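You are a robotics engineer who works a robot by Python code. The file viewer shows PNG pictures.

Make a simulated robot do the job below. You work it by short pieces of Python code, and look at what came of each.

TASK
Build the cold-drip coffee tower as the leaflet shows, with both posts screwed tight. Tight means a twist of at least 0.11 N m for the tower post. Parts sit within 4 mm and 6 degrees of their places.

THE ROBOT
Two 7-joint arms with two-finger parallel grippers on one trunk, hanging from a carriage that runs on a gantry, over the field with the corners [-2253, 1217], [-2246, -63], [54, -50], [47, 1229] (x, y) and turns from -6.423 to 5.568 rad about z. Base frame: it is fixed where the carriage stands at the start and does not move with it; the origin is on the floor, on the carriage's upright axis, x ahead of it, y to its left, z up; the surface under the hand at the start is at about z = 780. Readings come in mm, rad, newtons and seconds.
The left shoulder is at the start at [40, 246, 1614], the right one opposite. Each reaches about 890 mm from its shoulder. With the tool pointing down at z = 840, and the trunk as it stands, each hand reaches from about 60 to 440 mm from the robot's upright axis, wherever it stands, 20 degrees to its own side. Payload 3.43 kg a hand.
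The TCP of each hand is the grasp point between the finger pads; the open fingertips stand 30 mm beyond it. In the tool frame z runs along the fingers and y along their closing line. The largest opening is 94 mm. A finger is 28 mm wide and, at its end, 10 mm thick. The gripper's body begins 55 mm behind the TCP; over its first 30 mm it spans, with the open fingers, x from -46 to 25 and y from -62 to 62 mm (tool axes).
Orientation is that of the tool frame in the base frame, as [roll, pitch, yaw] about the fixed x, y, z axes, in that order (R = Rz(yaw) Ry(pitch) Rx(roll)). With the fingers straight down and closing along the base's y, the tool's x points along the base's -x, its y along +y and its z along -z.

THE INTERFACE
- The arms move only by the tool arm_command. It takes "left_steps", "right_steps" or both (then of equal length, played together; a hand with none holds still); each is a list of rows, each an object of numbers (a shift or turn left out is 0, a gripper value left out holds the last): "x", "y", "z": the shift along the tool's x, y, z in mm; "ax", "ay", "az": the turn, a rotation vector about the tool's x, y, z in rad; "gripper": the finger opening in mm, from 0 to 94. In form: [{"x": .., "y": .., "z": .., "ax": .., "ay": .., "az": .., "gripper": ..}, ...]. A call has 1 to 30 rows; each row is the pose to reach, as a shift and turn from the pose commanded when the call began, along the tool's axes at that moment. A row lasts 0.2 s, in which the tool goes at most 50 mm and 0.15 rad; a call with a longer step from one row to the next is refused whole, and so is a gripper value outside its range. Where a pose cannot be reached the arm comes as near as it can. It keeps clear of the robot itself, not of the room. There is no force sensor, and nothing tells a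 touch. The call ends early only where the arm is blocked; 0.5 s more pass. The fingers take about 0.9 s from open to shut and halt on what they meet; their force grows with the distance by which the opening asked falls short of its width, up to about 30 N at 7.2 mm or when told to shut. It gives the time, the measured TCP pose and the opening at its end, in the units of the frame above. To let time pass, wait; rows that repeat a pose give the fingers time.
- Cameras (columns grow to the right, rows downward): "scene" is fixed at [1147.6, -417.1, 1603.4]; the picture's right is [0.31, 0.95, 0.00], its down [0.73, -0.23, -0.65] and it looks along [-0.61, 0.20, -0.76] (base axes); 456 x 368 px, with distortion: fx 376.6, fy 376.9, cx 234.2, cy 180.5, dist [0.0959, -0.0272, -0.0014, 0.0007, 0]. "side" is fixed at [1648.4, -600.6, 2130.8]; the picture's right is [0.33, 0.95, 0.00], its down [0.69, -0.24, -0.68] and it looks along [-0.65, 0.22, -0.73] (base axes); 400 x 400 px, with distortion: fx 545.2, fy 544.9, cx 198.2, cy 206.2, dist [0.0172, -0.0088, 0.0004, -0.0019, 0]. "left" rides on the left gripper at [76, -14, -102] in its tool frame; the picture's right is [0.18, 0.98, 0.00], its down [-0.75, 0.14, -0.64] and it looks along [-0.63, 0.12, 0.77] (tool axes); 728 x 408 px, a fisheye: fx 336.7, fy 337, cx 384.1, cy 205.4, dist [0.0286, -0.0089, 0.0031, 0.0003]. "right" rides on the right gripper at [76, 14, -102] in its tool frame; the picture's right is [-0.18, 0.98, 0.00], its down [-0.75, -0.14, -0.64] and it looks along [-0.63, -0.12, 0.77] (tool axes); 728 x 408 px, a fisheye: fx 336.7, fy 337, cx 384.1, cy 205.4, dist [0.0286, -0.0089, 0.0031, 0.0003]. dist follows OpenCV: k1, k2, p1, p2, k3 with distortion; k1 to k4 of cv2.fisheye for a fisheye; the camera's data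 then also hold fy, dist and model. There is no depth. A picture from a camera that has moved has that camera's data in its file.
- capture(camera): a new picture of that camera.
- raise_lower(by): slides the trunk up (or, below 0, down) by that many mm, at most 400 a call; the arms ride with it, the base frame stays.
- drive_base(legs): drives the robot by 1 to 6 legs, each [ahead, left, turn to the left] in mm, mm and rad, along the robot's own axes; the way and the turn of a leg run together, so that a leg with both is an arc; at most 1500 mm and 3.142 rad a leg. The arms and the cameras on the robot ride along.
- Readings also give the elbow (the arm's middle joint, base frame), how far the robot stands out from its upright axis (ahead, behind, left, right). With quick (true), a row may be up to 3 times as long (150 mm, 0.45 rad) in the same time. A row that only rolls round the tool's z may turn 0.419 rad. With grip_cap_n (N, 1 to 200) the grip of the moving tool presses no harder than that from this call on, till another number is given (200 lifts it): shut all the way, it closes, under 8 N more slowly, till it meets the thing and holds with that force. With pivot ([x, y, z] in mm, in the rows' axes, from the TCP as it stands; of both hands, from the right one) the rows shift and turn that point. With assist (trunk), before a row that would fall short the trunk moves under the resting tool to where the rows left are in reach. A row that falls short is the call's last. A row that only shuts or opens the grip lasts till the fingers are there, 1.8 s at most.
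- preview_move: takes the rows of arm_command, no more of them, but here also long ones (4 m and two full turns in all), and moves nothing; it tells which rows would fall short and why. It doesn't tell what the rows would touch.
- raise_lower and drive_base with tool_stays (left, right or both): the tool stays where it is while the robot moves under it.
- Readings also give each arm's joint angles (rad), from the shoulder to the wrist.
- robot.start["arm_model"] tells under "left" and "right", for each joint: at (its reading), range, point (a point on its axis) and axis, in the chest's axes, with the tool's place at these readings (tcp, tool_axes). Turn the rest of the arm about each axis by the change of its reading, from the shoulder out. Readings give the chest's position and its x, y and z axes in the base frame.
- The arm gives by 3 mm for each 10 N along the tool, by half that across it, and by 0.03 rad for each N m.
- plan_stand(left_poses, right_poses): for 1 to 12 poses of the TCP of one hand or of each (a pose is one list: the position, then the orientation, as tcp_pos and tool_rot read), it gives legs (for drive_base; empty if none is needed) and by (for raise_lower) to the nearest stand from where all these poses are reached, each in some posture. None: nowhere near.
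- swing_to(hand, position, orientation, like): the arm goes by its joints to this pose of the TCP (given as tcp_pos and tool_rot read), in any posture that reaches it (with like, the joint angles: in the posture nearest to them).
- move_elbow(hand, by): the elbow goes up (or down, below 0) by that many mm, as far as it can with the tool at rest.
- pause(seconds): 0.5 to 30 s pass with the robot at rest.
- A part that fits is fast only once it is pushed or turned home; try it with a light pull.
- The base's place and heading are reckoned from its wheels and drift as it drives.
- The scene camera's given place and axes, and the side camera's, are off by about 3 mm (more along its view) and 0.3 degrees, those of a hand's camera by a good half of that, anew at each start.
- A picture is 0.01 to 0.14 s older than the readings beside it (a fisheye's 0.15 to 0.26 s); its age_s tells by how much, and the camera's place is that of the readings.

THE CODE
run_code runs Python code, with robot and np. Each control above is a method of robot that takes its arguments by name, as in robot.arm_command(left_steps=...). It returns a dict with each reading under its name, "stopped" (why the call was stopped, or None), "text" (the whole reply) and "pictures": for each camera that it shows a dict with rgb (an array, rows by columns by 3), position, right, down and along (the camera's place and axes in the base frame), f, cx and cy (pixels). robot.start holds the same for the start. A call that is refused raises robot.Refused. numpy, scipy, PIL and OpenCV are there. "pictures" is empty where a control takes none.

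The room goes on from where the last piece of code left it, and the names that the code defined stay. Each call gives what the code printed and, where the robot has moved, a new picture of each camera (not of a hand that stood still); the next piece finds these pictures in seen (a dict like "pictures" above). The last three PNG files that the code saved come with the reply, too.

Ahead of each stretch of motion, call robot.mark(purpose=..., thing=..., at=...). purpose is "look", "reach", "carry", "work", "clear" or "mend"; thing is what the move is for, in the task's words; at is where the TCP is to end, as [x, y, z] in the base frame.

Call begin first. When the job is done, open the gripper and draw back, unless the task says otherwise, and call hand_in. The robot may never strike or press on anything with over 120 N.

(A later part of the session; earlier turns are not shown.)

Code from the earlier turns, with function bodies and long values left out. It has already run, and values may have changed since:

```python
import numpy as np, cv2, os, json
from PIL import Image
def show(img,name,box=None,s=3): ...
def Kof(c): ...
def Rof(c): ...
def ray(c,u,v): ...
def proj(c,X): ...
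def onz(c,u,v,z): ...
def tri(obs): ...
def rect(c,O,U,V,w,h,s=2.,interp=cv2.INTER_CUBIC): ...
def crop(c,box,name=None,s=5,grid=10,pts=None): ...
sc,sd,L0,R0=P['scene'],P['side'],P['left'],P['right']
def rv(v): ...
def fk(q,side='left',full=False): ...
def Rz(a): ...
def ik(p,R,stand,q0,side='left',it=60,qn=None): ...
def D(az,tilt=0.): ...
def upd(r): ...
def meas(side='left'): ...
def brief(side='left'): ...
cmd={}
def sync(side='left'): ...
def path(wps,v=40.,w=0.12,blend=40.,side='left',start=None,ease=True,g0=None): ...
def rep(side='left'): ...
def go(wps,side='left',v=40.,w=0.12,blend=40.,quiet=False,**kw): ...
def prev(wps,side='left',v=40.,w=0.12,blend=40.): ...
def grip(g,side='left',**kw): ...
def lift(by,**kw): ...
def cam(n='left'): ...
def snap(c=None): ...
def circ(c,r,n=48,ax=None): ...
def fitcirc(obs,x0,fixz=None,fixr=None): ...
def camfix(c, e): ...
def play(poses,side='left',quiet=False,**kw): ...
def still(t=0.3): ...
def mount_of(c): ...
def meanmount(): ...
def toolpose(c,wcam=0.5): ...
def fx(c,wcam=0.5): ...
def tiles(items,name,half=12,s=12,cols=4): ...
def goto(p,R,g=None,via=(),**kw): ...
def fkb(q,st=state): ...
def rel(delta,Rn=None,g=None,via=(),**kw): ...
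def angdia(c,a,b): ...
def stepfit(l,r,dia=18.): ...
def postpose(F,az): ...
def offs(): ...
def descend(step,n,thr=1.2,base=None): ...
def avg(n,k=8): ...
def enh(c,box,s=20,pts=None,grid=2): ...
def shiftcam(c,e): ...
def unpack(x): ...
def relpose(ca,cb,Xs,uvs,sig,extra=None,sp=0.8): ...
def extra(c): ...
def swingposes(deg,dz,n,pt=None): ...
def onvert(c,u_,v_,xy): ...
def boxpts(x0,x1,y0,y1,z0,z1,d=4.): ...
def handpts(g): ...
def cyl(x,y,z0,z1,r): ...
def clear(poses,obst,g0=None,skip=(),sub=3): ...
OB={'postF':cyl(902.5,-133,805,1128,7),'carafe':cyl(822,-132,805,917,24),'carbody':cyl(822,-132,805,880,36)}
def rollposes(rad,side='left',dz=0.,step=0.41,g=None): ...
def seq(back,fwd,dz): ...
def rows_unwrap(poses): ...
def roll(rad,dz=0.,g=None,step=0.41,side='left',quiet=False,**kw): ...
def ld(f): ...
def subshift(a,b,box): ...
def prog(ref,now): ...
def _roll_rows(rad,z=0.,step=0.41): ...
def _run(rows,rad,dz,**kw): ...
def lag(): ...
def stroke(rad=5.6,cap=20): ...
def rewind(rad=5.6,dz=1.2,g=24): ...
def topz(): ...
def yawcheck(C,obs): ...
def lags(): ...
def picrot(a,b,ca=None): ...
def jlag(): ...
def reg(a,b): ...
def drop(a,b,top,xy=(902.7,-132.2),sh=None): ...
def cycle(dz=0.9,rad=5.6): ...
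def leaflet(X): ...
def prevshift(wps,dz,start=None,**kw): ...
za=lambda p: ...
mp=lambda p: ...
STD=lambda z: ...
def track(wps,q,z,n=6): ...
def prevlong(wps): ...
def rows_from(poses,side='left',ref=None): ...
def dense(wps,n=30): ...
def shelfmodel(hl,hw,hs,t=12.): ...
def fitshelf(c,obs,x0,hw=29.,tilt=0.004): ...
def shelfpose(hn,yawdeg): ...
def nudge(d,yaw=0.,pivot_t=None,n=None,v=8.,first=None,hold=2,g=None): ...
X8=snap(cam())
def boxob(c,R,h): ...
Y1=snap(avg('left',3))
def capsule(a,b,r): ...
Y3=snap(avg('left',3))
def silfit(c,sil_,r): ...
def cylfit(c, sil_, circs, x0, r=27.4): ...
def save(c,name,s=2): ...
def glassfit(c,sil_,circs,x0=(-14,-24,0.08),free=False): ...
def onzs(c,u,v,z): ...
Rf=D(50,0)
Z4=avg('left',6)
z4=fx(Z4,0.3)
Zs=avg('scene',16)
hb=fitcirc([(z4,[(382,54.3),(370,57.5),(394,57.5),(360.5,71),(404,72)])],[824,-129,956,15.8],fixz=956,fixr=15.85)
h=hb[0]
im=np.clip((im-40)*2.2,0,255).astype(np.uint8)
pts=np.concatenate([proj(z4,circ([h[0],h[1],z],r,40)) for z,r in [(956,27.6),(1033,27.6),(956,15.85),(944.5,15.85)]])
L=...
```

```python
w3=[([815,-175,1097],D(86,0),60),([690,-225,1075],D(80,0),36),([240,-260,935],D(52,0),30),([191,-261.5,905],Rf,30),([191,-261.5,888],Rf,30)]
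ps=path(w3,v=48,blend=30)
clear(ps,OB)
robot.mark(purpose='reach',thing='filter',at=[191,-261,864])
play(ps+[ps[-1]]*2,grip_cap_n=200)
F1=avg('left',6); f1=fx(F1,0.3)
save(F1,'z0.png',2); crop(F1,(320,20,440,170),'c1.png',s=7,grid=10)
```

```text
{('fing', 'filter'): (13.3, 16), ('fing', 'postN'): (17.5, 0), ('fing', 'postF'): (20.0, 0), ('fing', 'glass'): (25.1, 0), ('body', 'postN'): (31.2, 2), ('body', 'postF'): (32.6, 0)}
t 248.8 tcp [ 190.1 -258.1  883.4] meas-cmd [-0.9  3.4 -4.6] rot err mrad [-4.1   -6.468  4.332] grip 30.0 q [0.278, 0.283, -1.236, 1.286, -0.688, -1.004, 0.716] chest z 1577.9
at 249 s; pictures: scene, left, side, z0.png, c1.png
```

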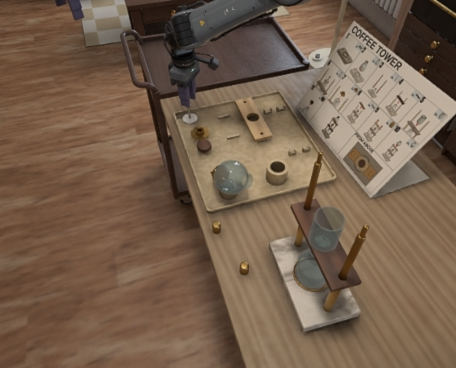

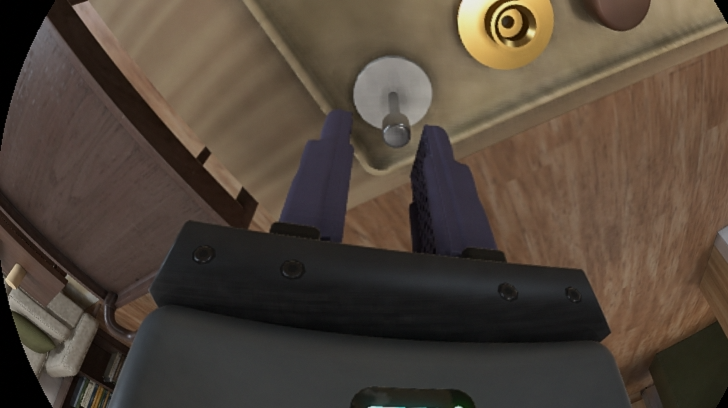

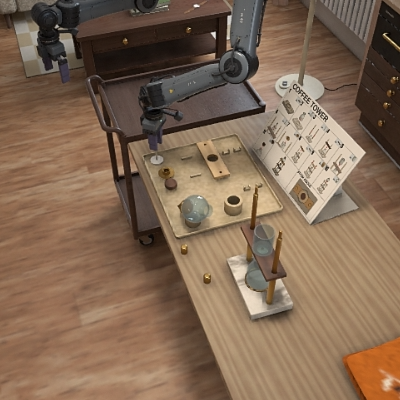

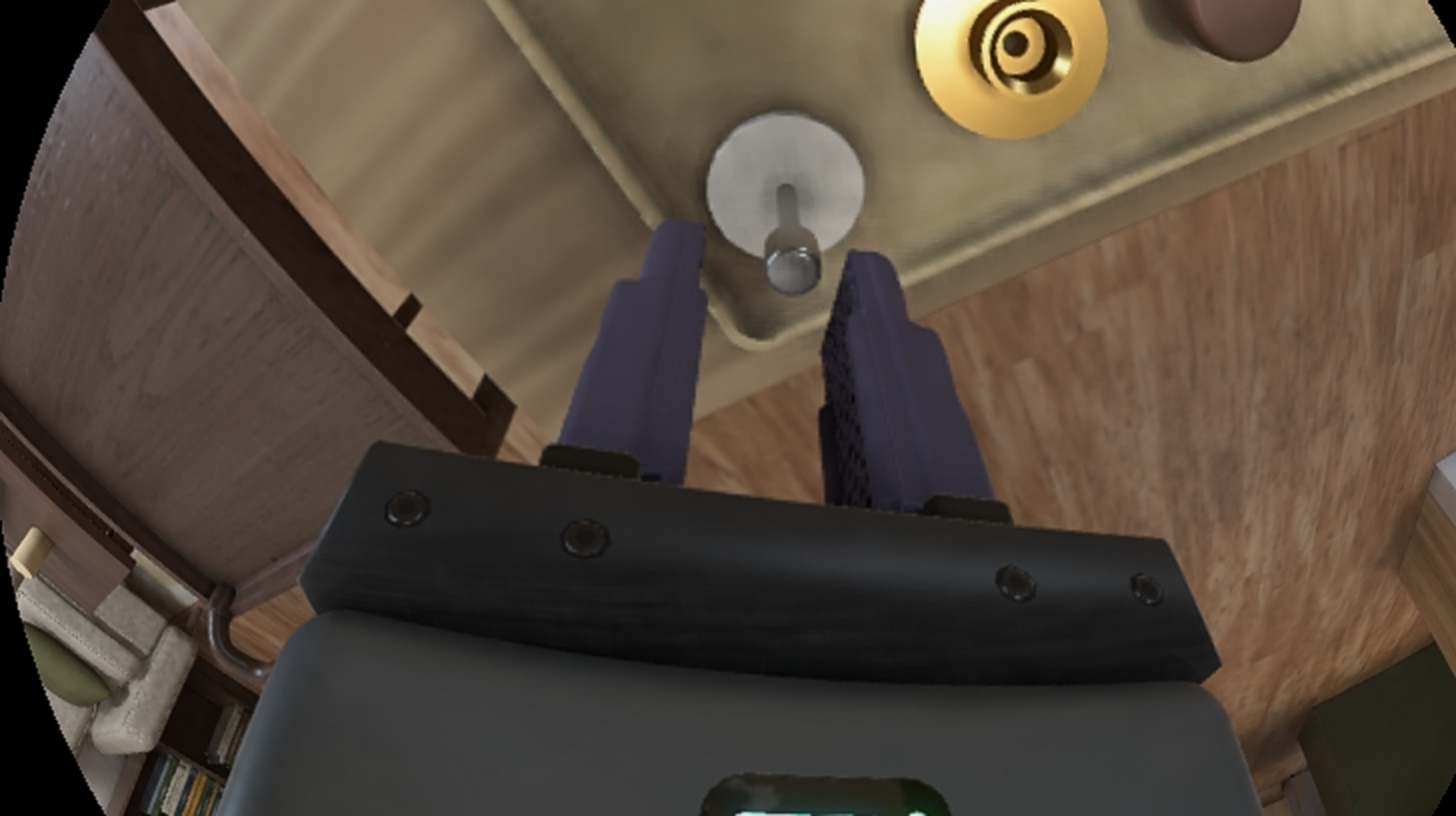

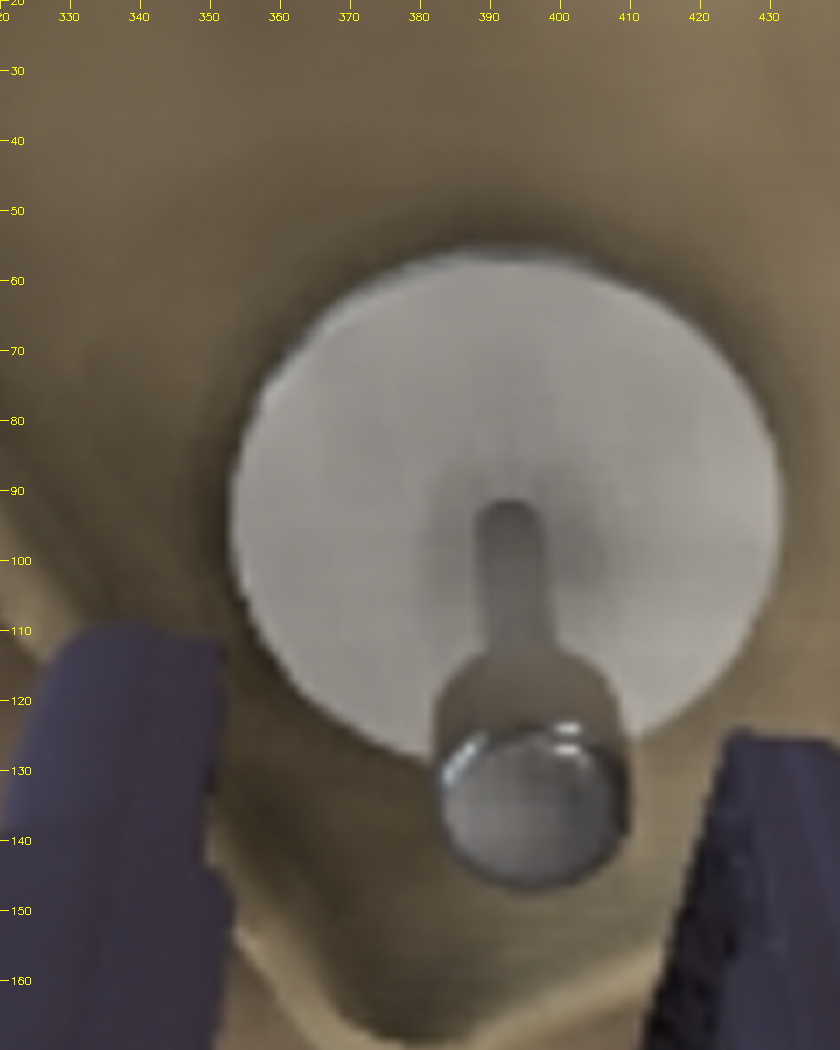

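```python
disc=[(392,57),(353,94),(431.7,94),(360,73.5),(370,123.3),(415,123),(424,72.5)]
for z in (787,789,791):
    d,_=fitcirc([(f1,disc)],[190,-261,z,23],fixz=z); k=onvert(f1,396.2,135,d[:2]); print(z,d,_,k, fitcirc([(f1,[(382.3,134.5),(410.3,135),(396,147.3),(396,123)])],[190,-261,840,6],fixz=k[0][2] if isinstance(k,tuple) else k[2]))
print(tri([(f1,396.2,135),(sc,188.3,104.8),(z4,16,121)]), tri([(f1,392.7,95),(sc,189.4,117.6),(z4,33.7,106.2)]))
print(f1['P'],f1['position'])
crop(F1,(450,0,660,80),'c1.png',s=6,grid=10)
```

```text
787 [ 195.74  -262.406  787.      24.403] 0.1329744256272071 [ 196.015 -262.528  840.045] (array([ 195.958, -262.739,  840.045,    6.773]), 0.044109146052973634)
789 [ 196.063 -261.687  789.      24.157] 0.13163292786321734 [ 196.336 -261.809  841.51 ] (array([ 196.28 , -262.017,  841.51 ,    6.705]), 0.04366415584564659)
791 [ 196.387 -260.969  791.      23.91 ] 0.13029143010017868 [ 196.656 -261.089  842.975] (array([ 196.601, -261.296,  842.975,    6.636]), 0.04321916565243169)
(array([ 195.723, -260.857,  844.661]), [1.3, 2.1, 1.9]) (array([ 195.484, -261.489,  793.6  ]), [1.9, 2.9, 2.3])
[ 191.06  -257.734  882.92 ] [ 227.826 -191.194  985.248]
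at 249 s; pictures: c1.png
```

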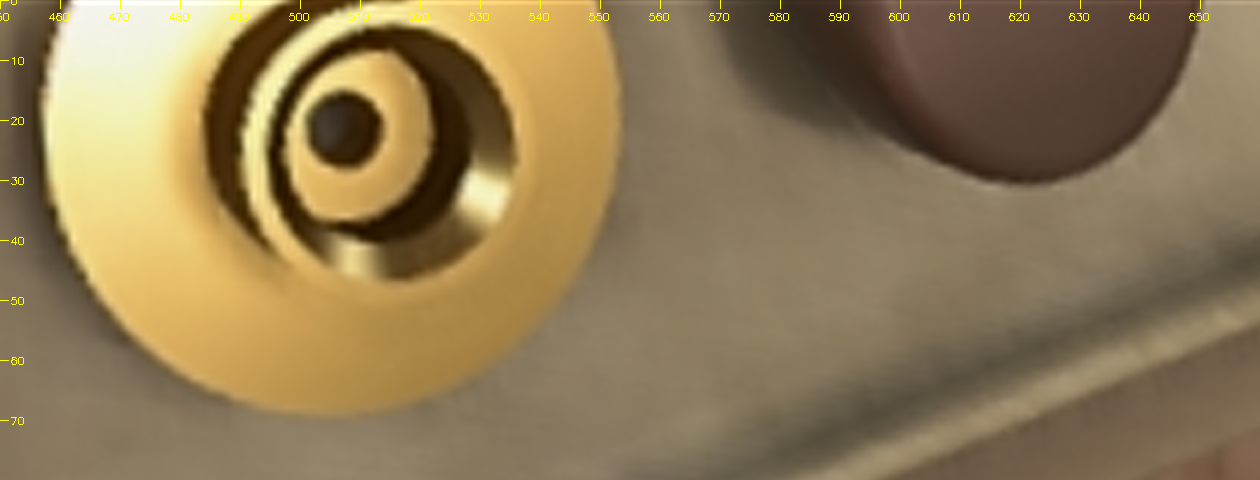

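```python
def ontool(c,u,v,axis,val):
    o,d=ray(c,u,v); o=c['R'].T@(o-c['P']); d=c['R'].T@d; t=(val-o[axis])/d[axis]; return o+t*d
crop(F1,(275,100,505,260),'c1.png',s=5,grid=10)
kx=np.array([196.3,-261.7])
u=(f1['position'][:2]-kx); u/=np.linalg.norm(u)
print('knob bottom',onvert(f1,395,111.3,kx+6.7*u))
for n,uv in dict(tipin=(352,112),tipout=(331,110),stepin=(321,140),stepout=(308,141),rtipin=(424,125),rtipout=(442,127),rstepin=(455,160),rstepout=(468,165)).items():
    print(n,ontool(f1,*uv,0,14),ontool(f1,*uv,0,11))
```

```text
knob bottom [ 199.43  -255.757  828.783]
tipin [ 14.    -15.957  29.471] [ 11.    -16.08   35.975]
tipout [ 14.    -24.845  28.398] [ 11.    -25.406  34.849]
stepin [ 14.    -24.955   2.181] [ 11.    -25.521   7.339]
stepout [ 14.    -29.317   0.245] [ 11.    -30.099   5.308]
rtipin [14.    15.39  28.602] [11.    16.815 35.064]
rtipout [14.    23.768 30.07 ] [11.    25.606 36.604]
rstepin [14.    24.91   3.288] [11.    26.805  8.501]
rstepout [14.    29.775  1.367] [11.    31.91   6.485]
at 249 s; pictures: c1.png
```

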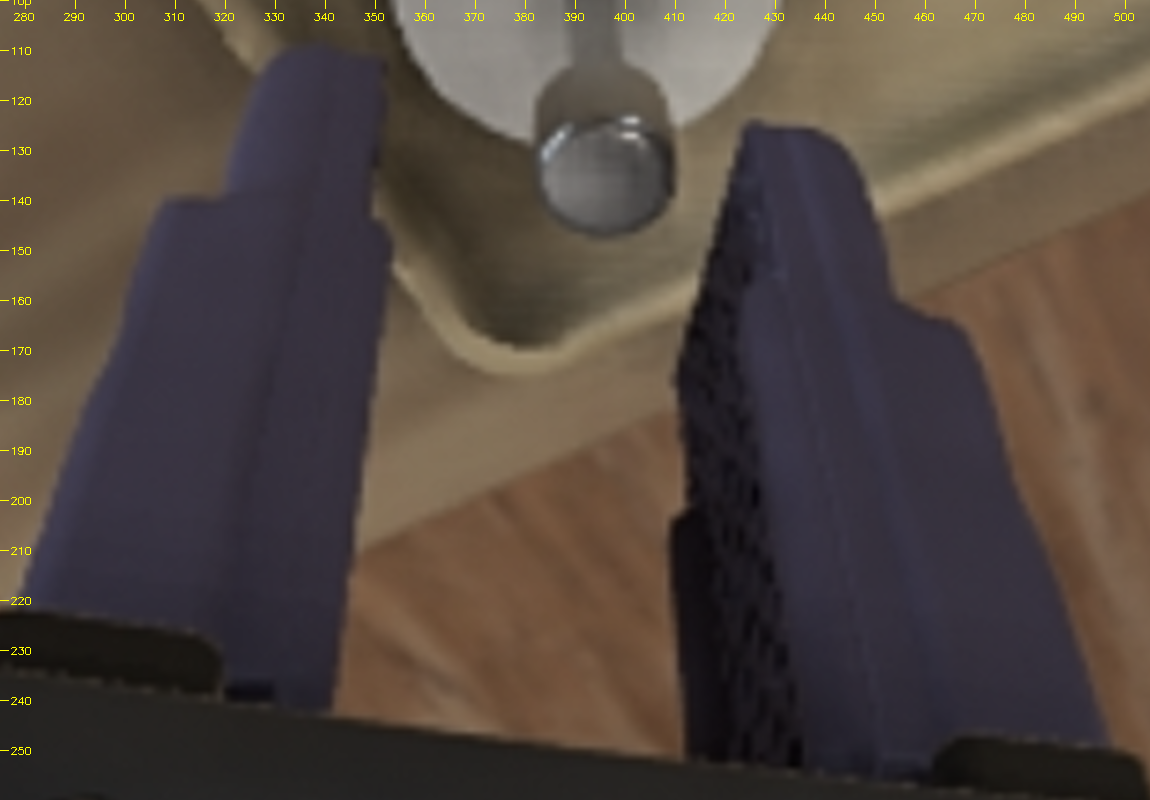

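```python
nudge([5.2,-4.0,-20.0],first=-7,v=10,g=24)
F2=avg('left',6); f2=fx(F2,0.3)
crop(F2,(320,50,450,200),'c1.png',s=7,grid=10,pts=np.concatenate([proj(f2,circ([196.3,-261.7,z],r,40)) for z,r in [(841.7,6.7),(789.5,24.1)]]))
print(f2['P'])
```

```text
t 250.1 tcp [ 196.3 -262.7  865. ] meas-cmd [ 0.1  2.8 -3. ] rot err mrad [-4.1   -6.468  4.332] grip 23.8 q [0.297, 0.258, -1.262, 1.197, -0.635, -0.946, 0.674] chest z 1577.9
[ 196.851 -262.465  865.541]
at 250 s; pictures: scene, left, side, c1.png
```

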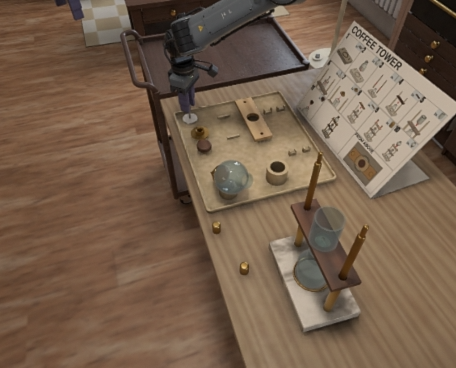

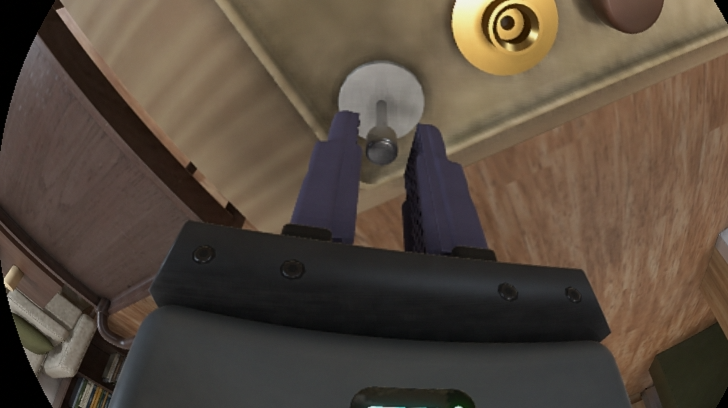

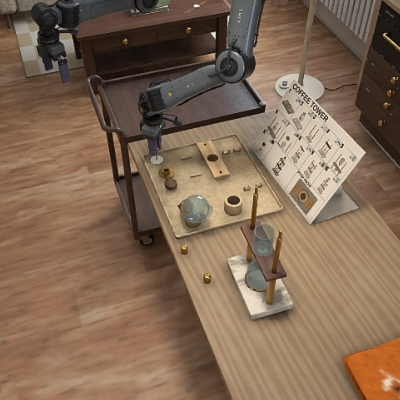

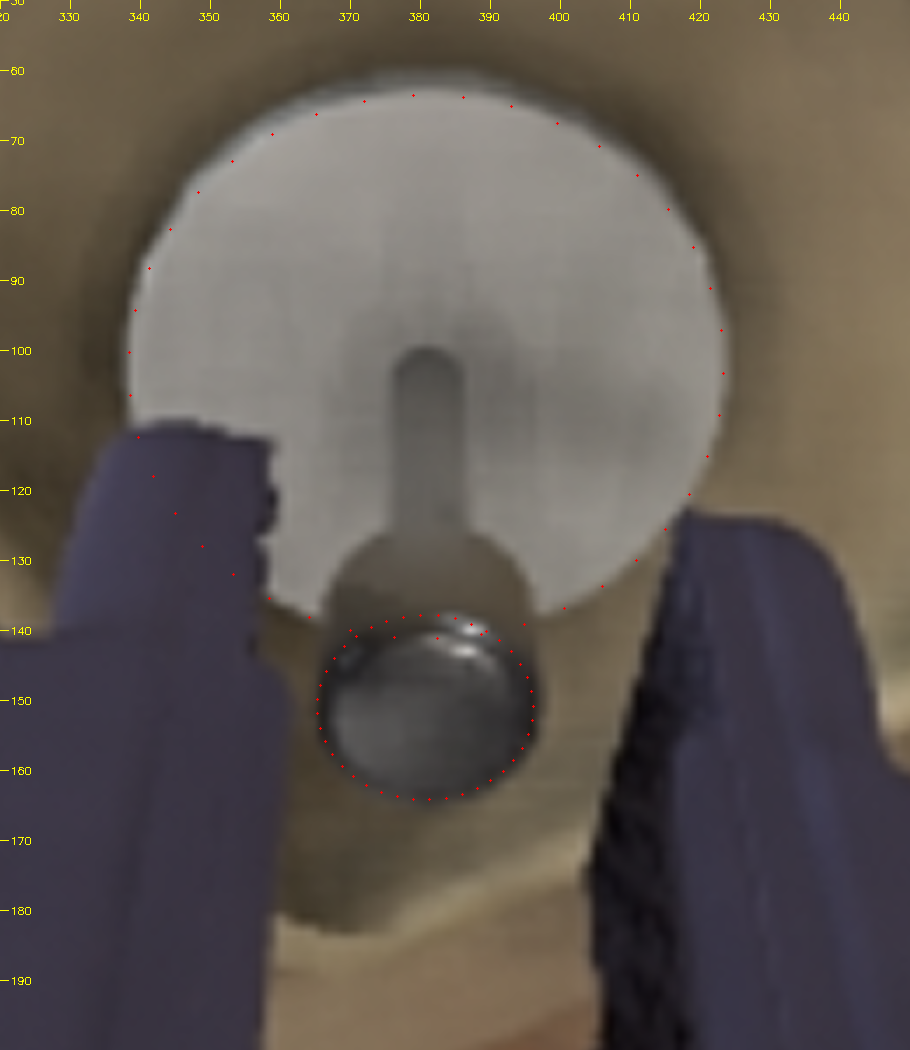

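```python
p,R=cmd['left']
play([(p+[-0.3,0.4,-2.6],R,None)],quiet=True)
grip(0,grip_cap_n=18)
F3=avg('left',6); f3=fx(F3,0.3)
crop(F3,(320,50,450,200),'c1.png',s=7,grid=10,pts=np.concatenate([proj(f3,circ([196.3,-261.7,z],r,40)) for z,r in [(841.7,6.7),(789.5,24.1)]]))
print(f3['P'])
```

```text
t 251.6 tcp [ 196.  -264.3  862.9] meas-cmd [ 0.1  0.8 -2.5] rot err mrad [-2.816 -4.935  5.333] grip 12.9 q [0.298, 0.255, -1.265, 1.187, -0.628, -0.939, 0.668] chest z 1577.9
[ 195.072 -263.371  862.37 ]
at 252 s; pictures: scene, left, side, c1.png
```

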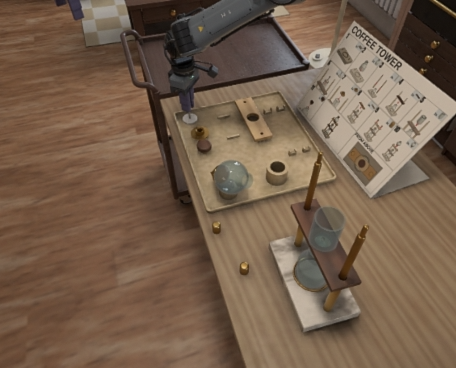

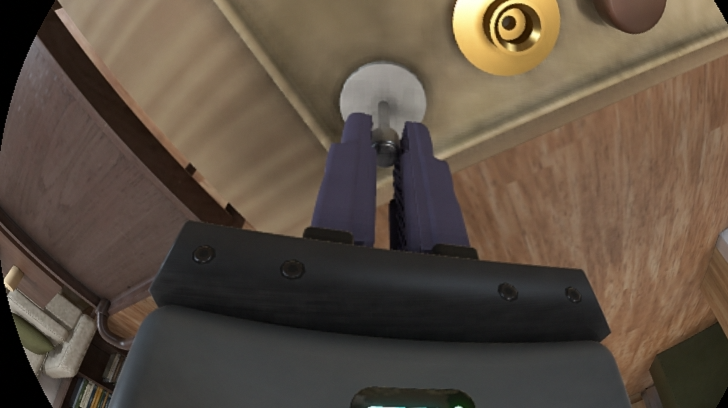

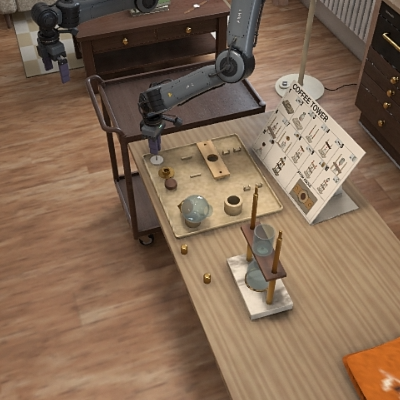

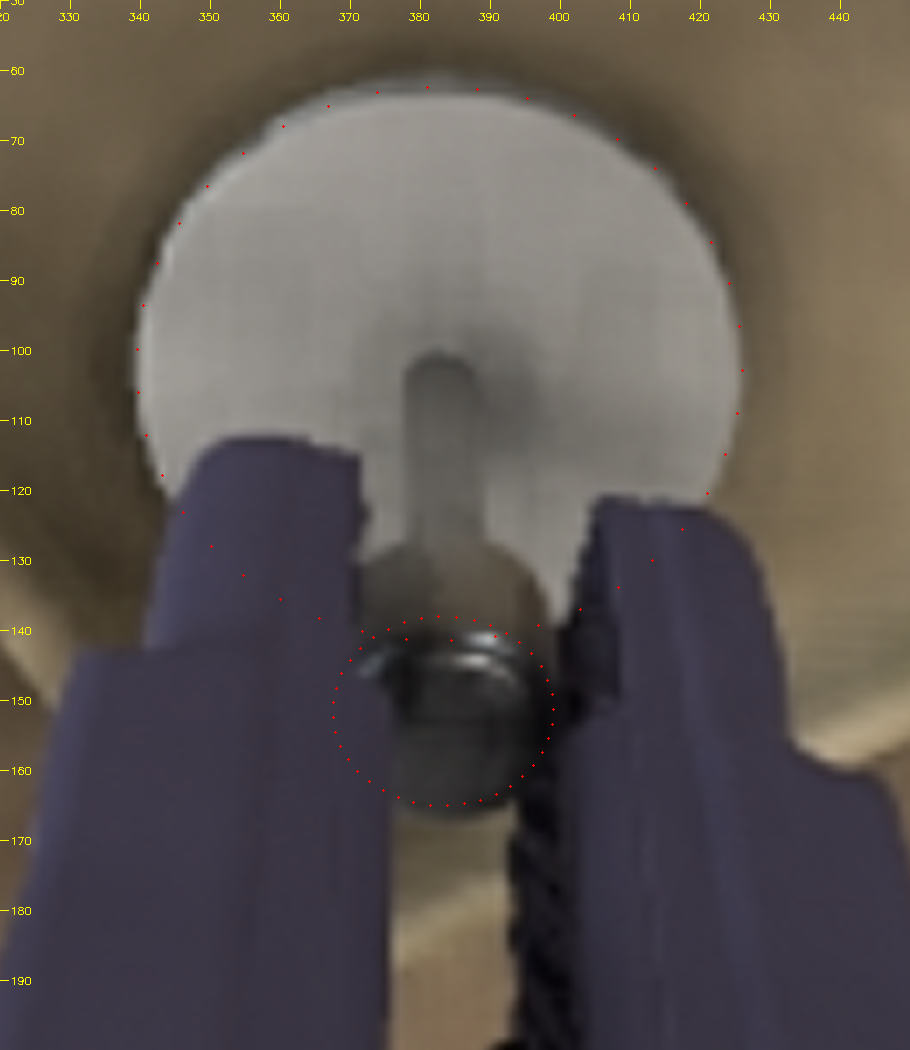

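```python
p,R=cmd['left']
Rg=D(88,0)
w=[(p+[0,0,55],R,None),([330,-255,1010],D(58),None),([690,-215,1135],D(84),None),([800,-175,1140],Rg,None),([823.5,-131.5,1135],Rg,None),([823.5,-131.5,1120],Rg,None)]
ps=path(w,v=42,blend=25)
clear(ps,OB,skip=[('fing','filter')])
def loadclear(ps,pts,obs):
    best={}
    for i,(p_,R_,_) in enumerate(ps):
        W=p_+pts@R_.T
        for n in obs:
            d=OB[n](W).min()
            if d<best.get(n,(1e9,))[0]: best[n]=(round(float(d),1),i)
    print(best)
loadclear(ps,circ([1.5,0,79],24.5),['postN','postF','glass','globe','gneck'])
prev(w)
robot.mark(purpose='carry',thing='filter',at=[823,-130,1039])
play(ps+[ps[-1]]*2)
F4=avg('left',6); f4=fx(F4,0.3); Zs=avg('scene',8)
crop(F4,(310,30,460,200),'c1.png',s=7,grid=10); crop(Zs,(300,170,370,262),'c2.png',s=12,grid=5)
print(f4['P'])
```

```text
{('fing', 'postN'): (35.9, 18), ('fing', 'postF'): (48.7, 20), ('fing', 'glass'): (53.0, 20), ('fing', 'table'): (56.7, 0), ('body', 'postF'): (58.3, 20), ('body', 'postN'): (59.3, 20)}
{'postN': (34.1, 17), 'postF': (47.7, 20), 'glass': (4.0, 20), 'globe': (83.4, 9), 'gneck': (94.2, 10)}
22 every row is in reach
t 256.3 tcp [ 824.3 -129.3 1118.4] meas-cmd [ 0.8  2.2 -1.6] rot err mrad [-1.197 -5.554 -0.887] grip 12.9 q [0.702, 1.169, -0.873, 0.866, -1.267, -0.148, 0.672] chest z 1578.4
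[ 823.636 -128.712 1118.633]
at 256 s; pictures: scene, left, side, c1.png, c2.png
```

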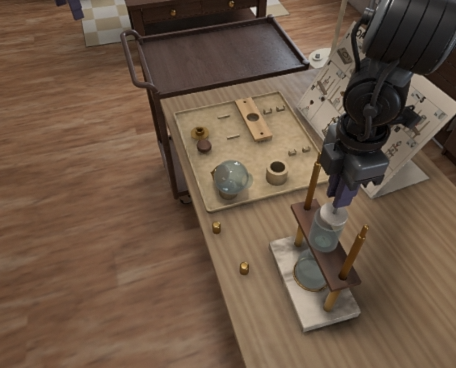

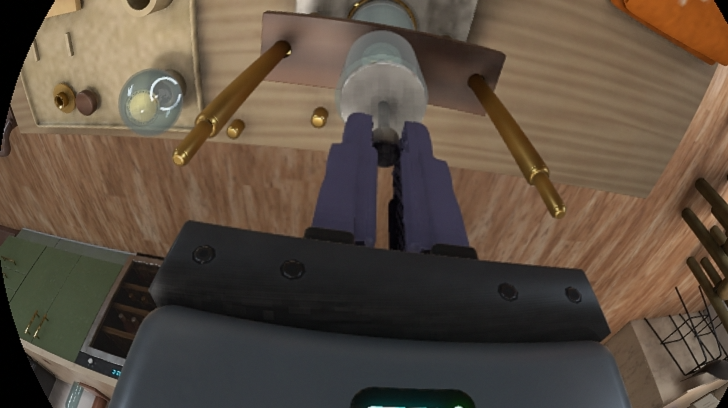

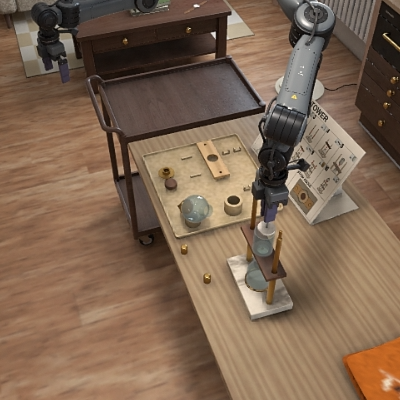

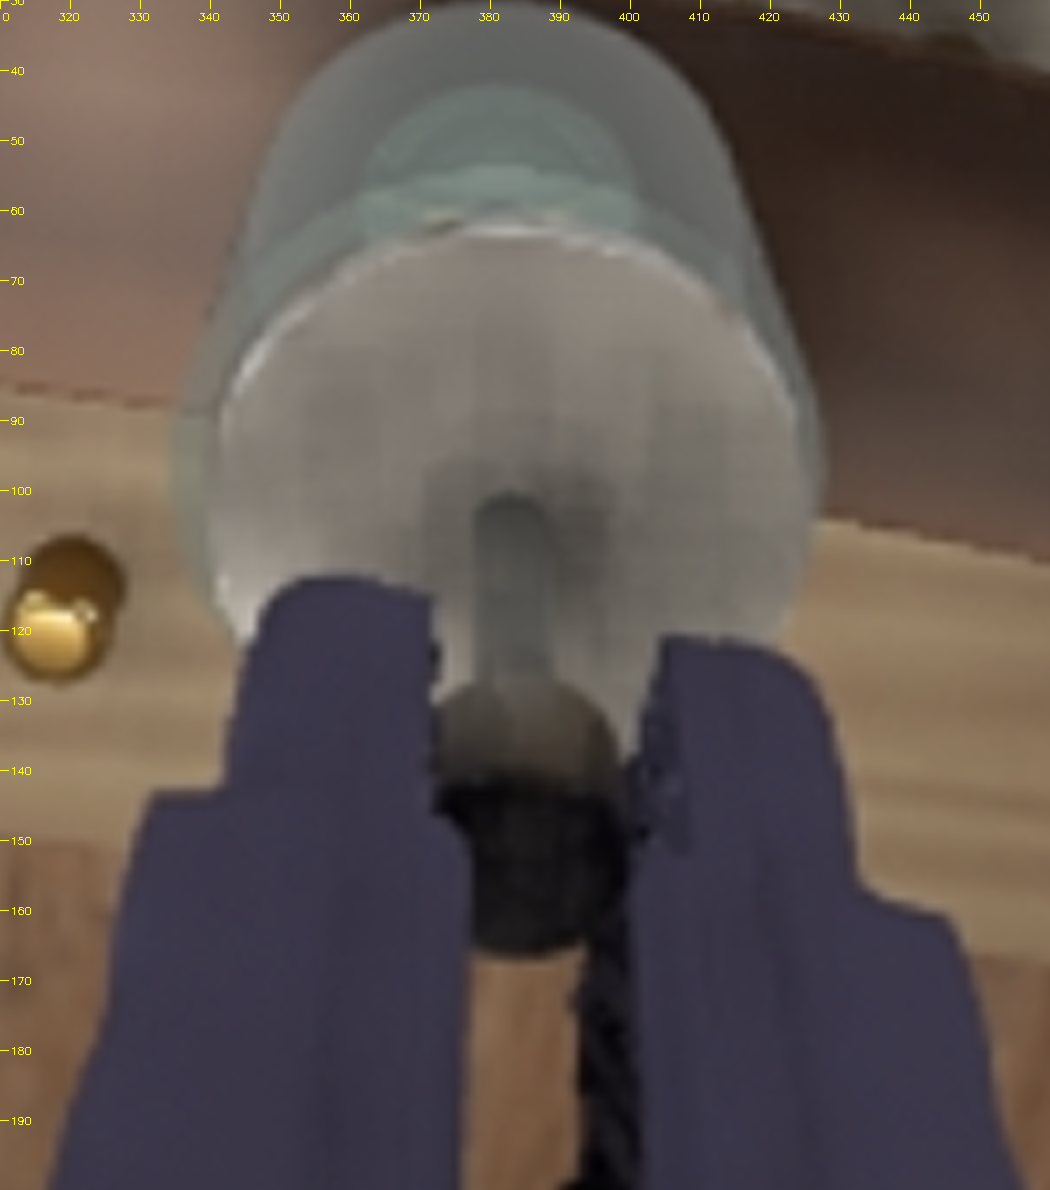

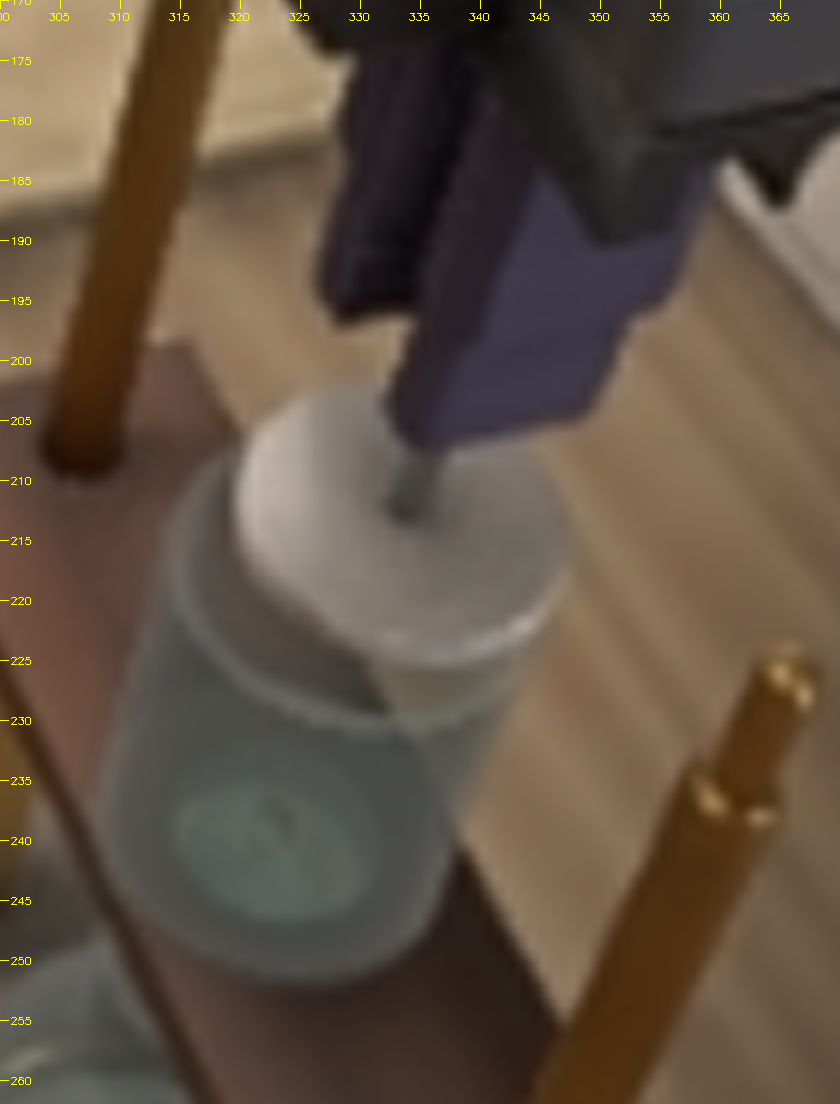

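```python
def ctr(c,pts,z):
    x,e=fitcirc([(c,pts)],[823,-129,z,26],fixz=z); return x,e
def trictr(obs,z0):
    # centre of a level circle seen in two cameras
    L=[]
    for c,pts in obs:
        x,e=ctr(c,pts,z0); uv=proj(c,np.array([x[0],x[1],z0])); L.append((c,*uv)); print('  ',x,round(e,2))
    return tri(L)
im=crop(F4,(325,45,440,135),None,s=10,grid=5).astype(float); im=np.clip((im-70)*3,0,255).astype(np.uint8); Image.fromarray(im).save('c1.png')
rimH=[(334.3,98),(428,96),(381,54),(360,59),(402,58.5),(337,113)]
discH=[(382,63),(340,101),(426,101),(346,82.5),(420,81.5),(362,67.5),(403,67.5),(423,118),(343.5,118)]
rimS=[(313.6,215.5),(333,231),(322,227.8),(316.3,222.5),(342,228),(320,207.3),(345.7,218),(328,205)]
discS=[(319.6,211),(329,202),(347.6,215),(343.5,222.5),(336,224.3),(325,219.8),(321.5,205.5),(345,208)]
print('rim',trictr([(f4,rimH),(sc,rimS)],1031)); print('disc',trictr([(f4,discH),(sc,discS)],1045.5))
im=crop(Zs,(305,195,355,240),None,s=20,grid=5,pts=rimS+discS).astype(float); im=np.clip((im-50)*2,0,255).astype(np.uint8); Image.fromarray(im).save('c2.png')
```

```text
[ 823.256 -130.745 1031.      28.225] 0.12
   [ 825.166 -129.966 1031.      28.322] 0.48
rim (array([ 824.071, -130.259, 1030.665]), [1.0, 1.0])
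   [ 823.929 -127.461 1045.5     24.104] 0.12
   [ 825.532 -125.78  1045.5     24.491] 0.43
disc (array([ 824.791, -126.549, 1045.99 ]), [1.1, 1.1])
at 256 s; pictures: c1.png, c2.png
```

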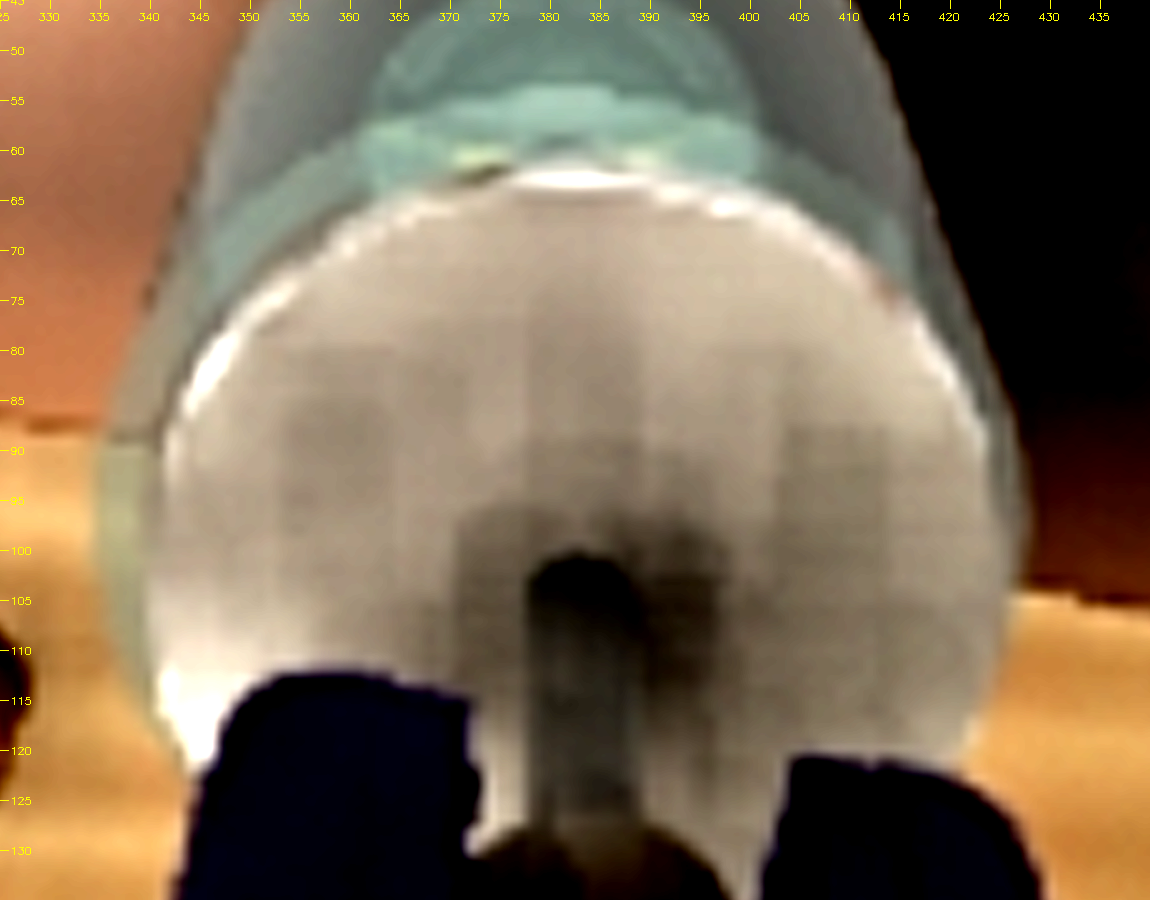

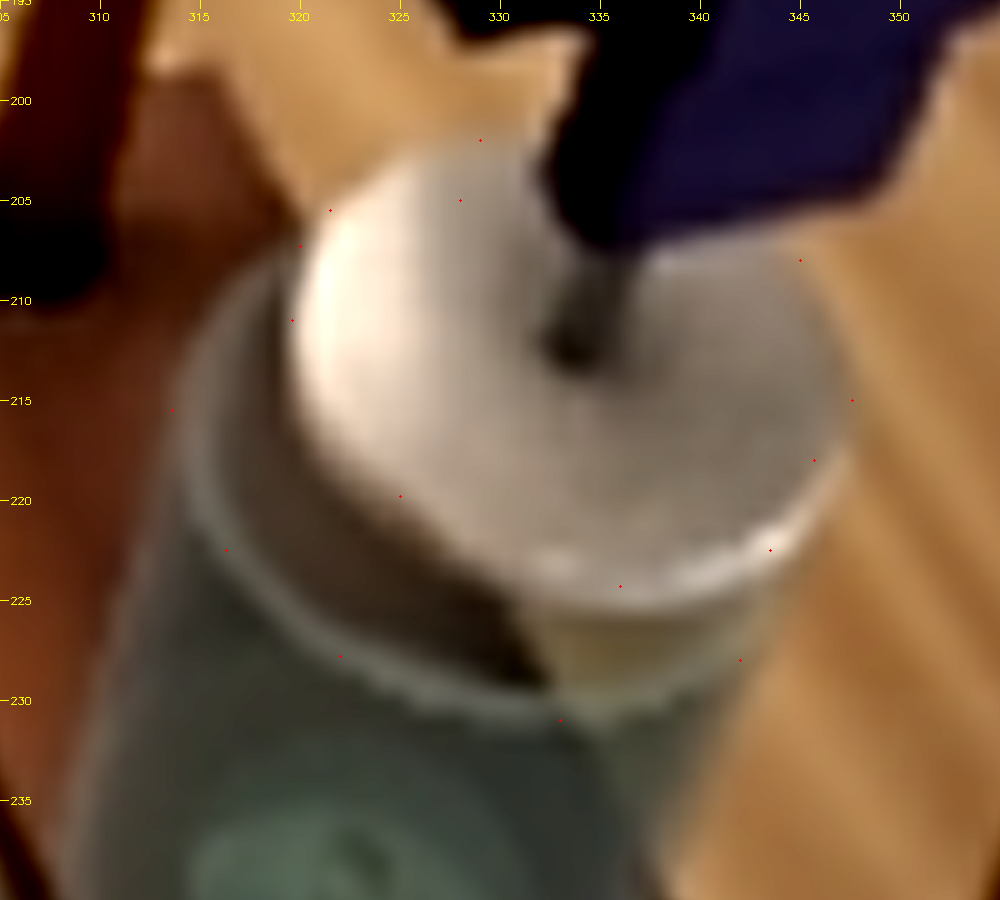

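```python
nudge([-0.7,-3.6,-7.5],first=-3,v=5)
F5=avg('left',6); f5=fx(F5,0.3); Zs=avg('scene',10)
im=crop(F5,(325,45,440,135),None,s=10,grid=5).astype(float); im=np.clip((im-60)*2.6,0,255).astype(np.uint8); Image.fromarray(im).save('c1.png')
im=crop(Zs,(305,195,355,240),None,s=20,grid=5).astype(float); im=np.clip((im-50)*2,0,255).astype(np.uint8); Image.fromarray(im).save('c2.png')
print(f5['P'])
```

```text
t 257.6 tcp [ 822.  -132.1 1112.1] meas-cmd [-0.8  3.  -0.4] rot err mrad [-1.197 -5.554 -0.887] grip 12.9 q [0.7, 1.152, -0.878, 0.85, -1.255, -0.152, 0.668] chest z 1578.3
[ 822.311 -133.345 1112.428]
at 258 s; pictures: scene, left, side, c1.png, c2.png
```

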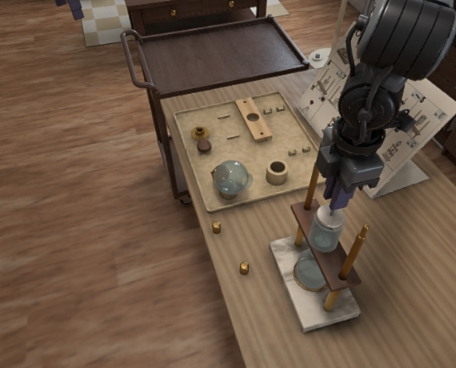

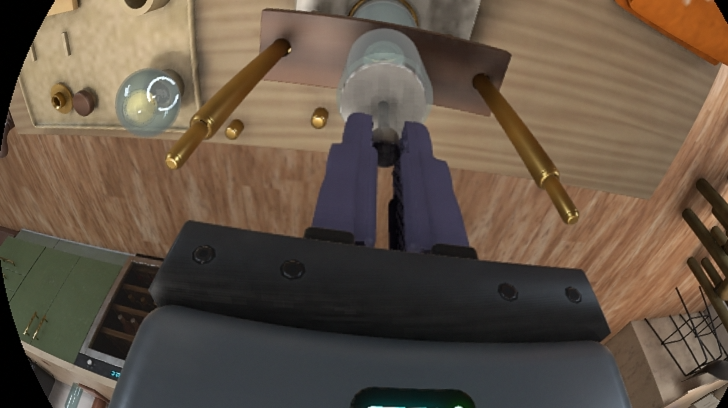

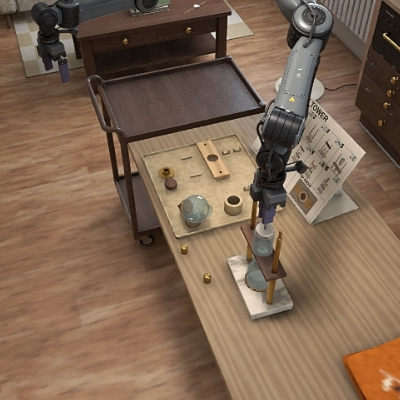

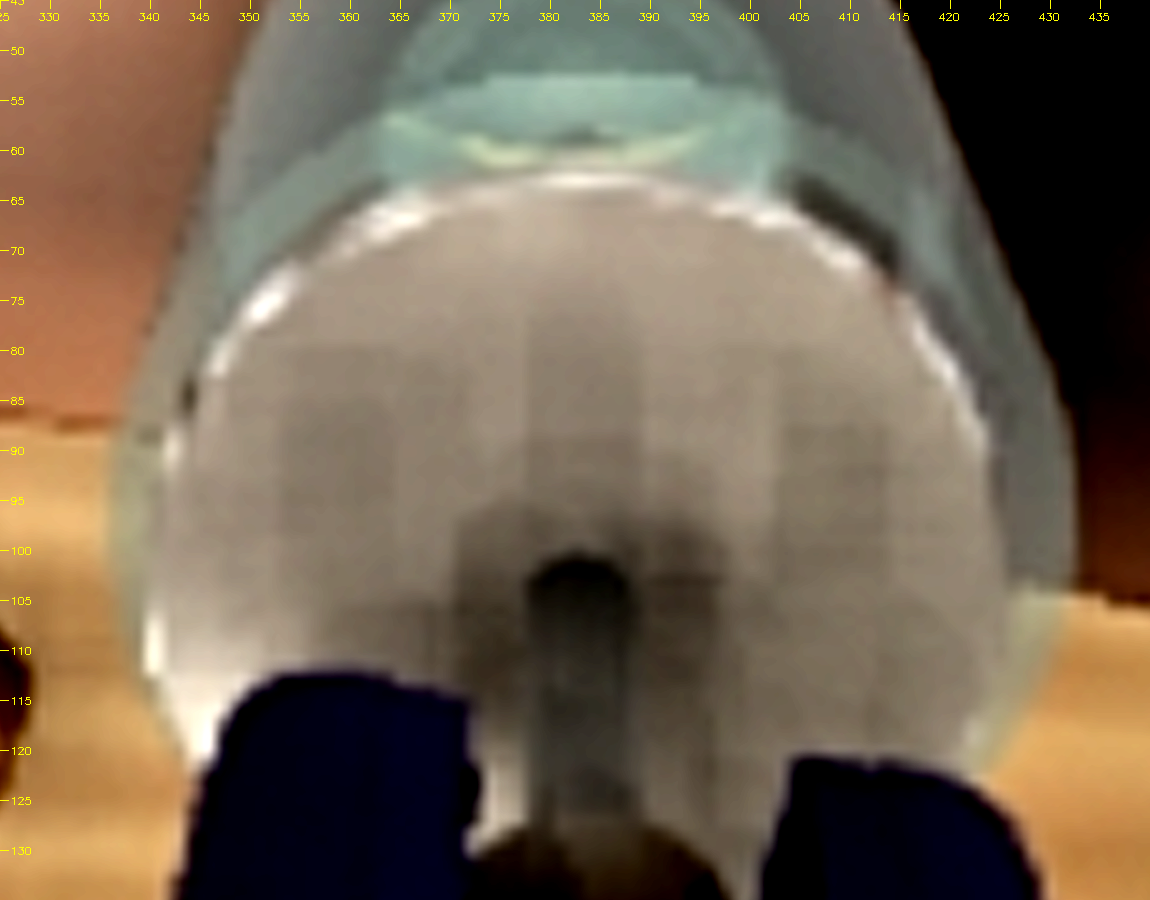

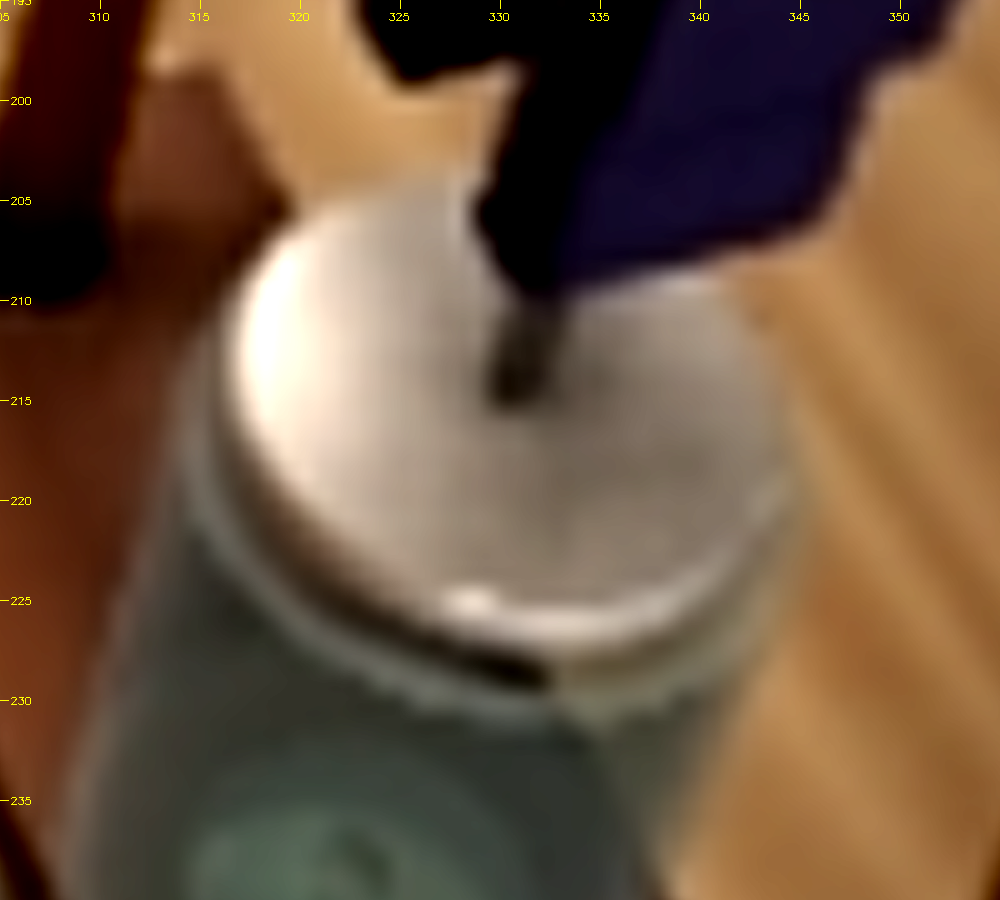

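```python
rimH=[(335.7,98),(432.8,96),(384,52),(363,56.5),(404,56.3),(338.5,113),(428,116)]
discS=[(316.6,212),(326,203.8),(344.7,217),(340.5,224.3),(333,226.2),(322,221.8),(318.5,207.3),(342,210)]
print('rim',trictr([(f5,rimH),(sc,rimS)],1031)); print('disc',trictr([(f5,discH),(sc,discS)],1039))
```

```text
[ 823.269 -132.274 1031.      28.24 ] 0.1
   [ 825.166 -129.966 1031.      28.322] 0.48
rim (array([ 824.341, -131.048, 1031.81 ]), [1.4, 1.4])
   [ 822.622 -132.124 1039.      24.143] 0.12
   [ 823.826 -129.511 1039.      24.722] 0.41
disc (array([ 823.498, -130.774, 1040.366]), [1.2, 1.2])
at 258 s; pictures: none, as the robot has not moved
```

```python
b=offs()[2]
nudge([0.7,-0.2,-11],first=-1.5,v=3.5)
F6=avg('left',6); f6=fx(F6,0.3); Zs=avg('scene',10)
im=crop(F6,(325,45,440,175),None,s=8,grid=5).astype(float); im=np.clip((im-60)*2.6,0,255).astype(np.uint8); Image.fromarray(im).save('c1.png')
im=crop(Zs,(305,195,355,240),None,s=20,grid=5).astype(float); im=np.clip((im-50)*2,0,255).astype(np.uint8); Image.fromarray(im).save('c2.png')
print(f6['P'])
```

```text
t 259.1 tcp [ 822.  -132.8 1100. ] meas-cmd [-1.5  2.5 -1.5] rot err mrad [-1.197 -5.554 -0.887] grip 12.9 q [0.7, 1.127, -0.888, 0.806, -1.232, -0.148, 0.642] chest z 1578.3
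[ 822.633 -132.285 1099.912]
at 259 s; pictures: scene, left, side, c1.png, c2.png
```

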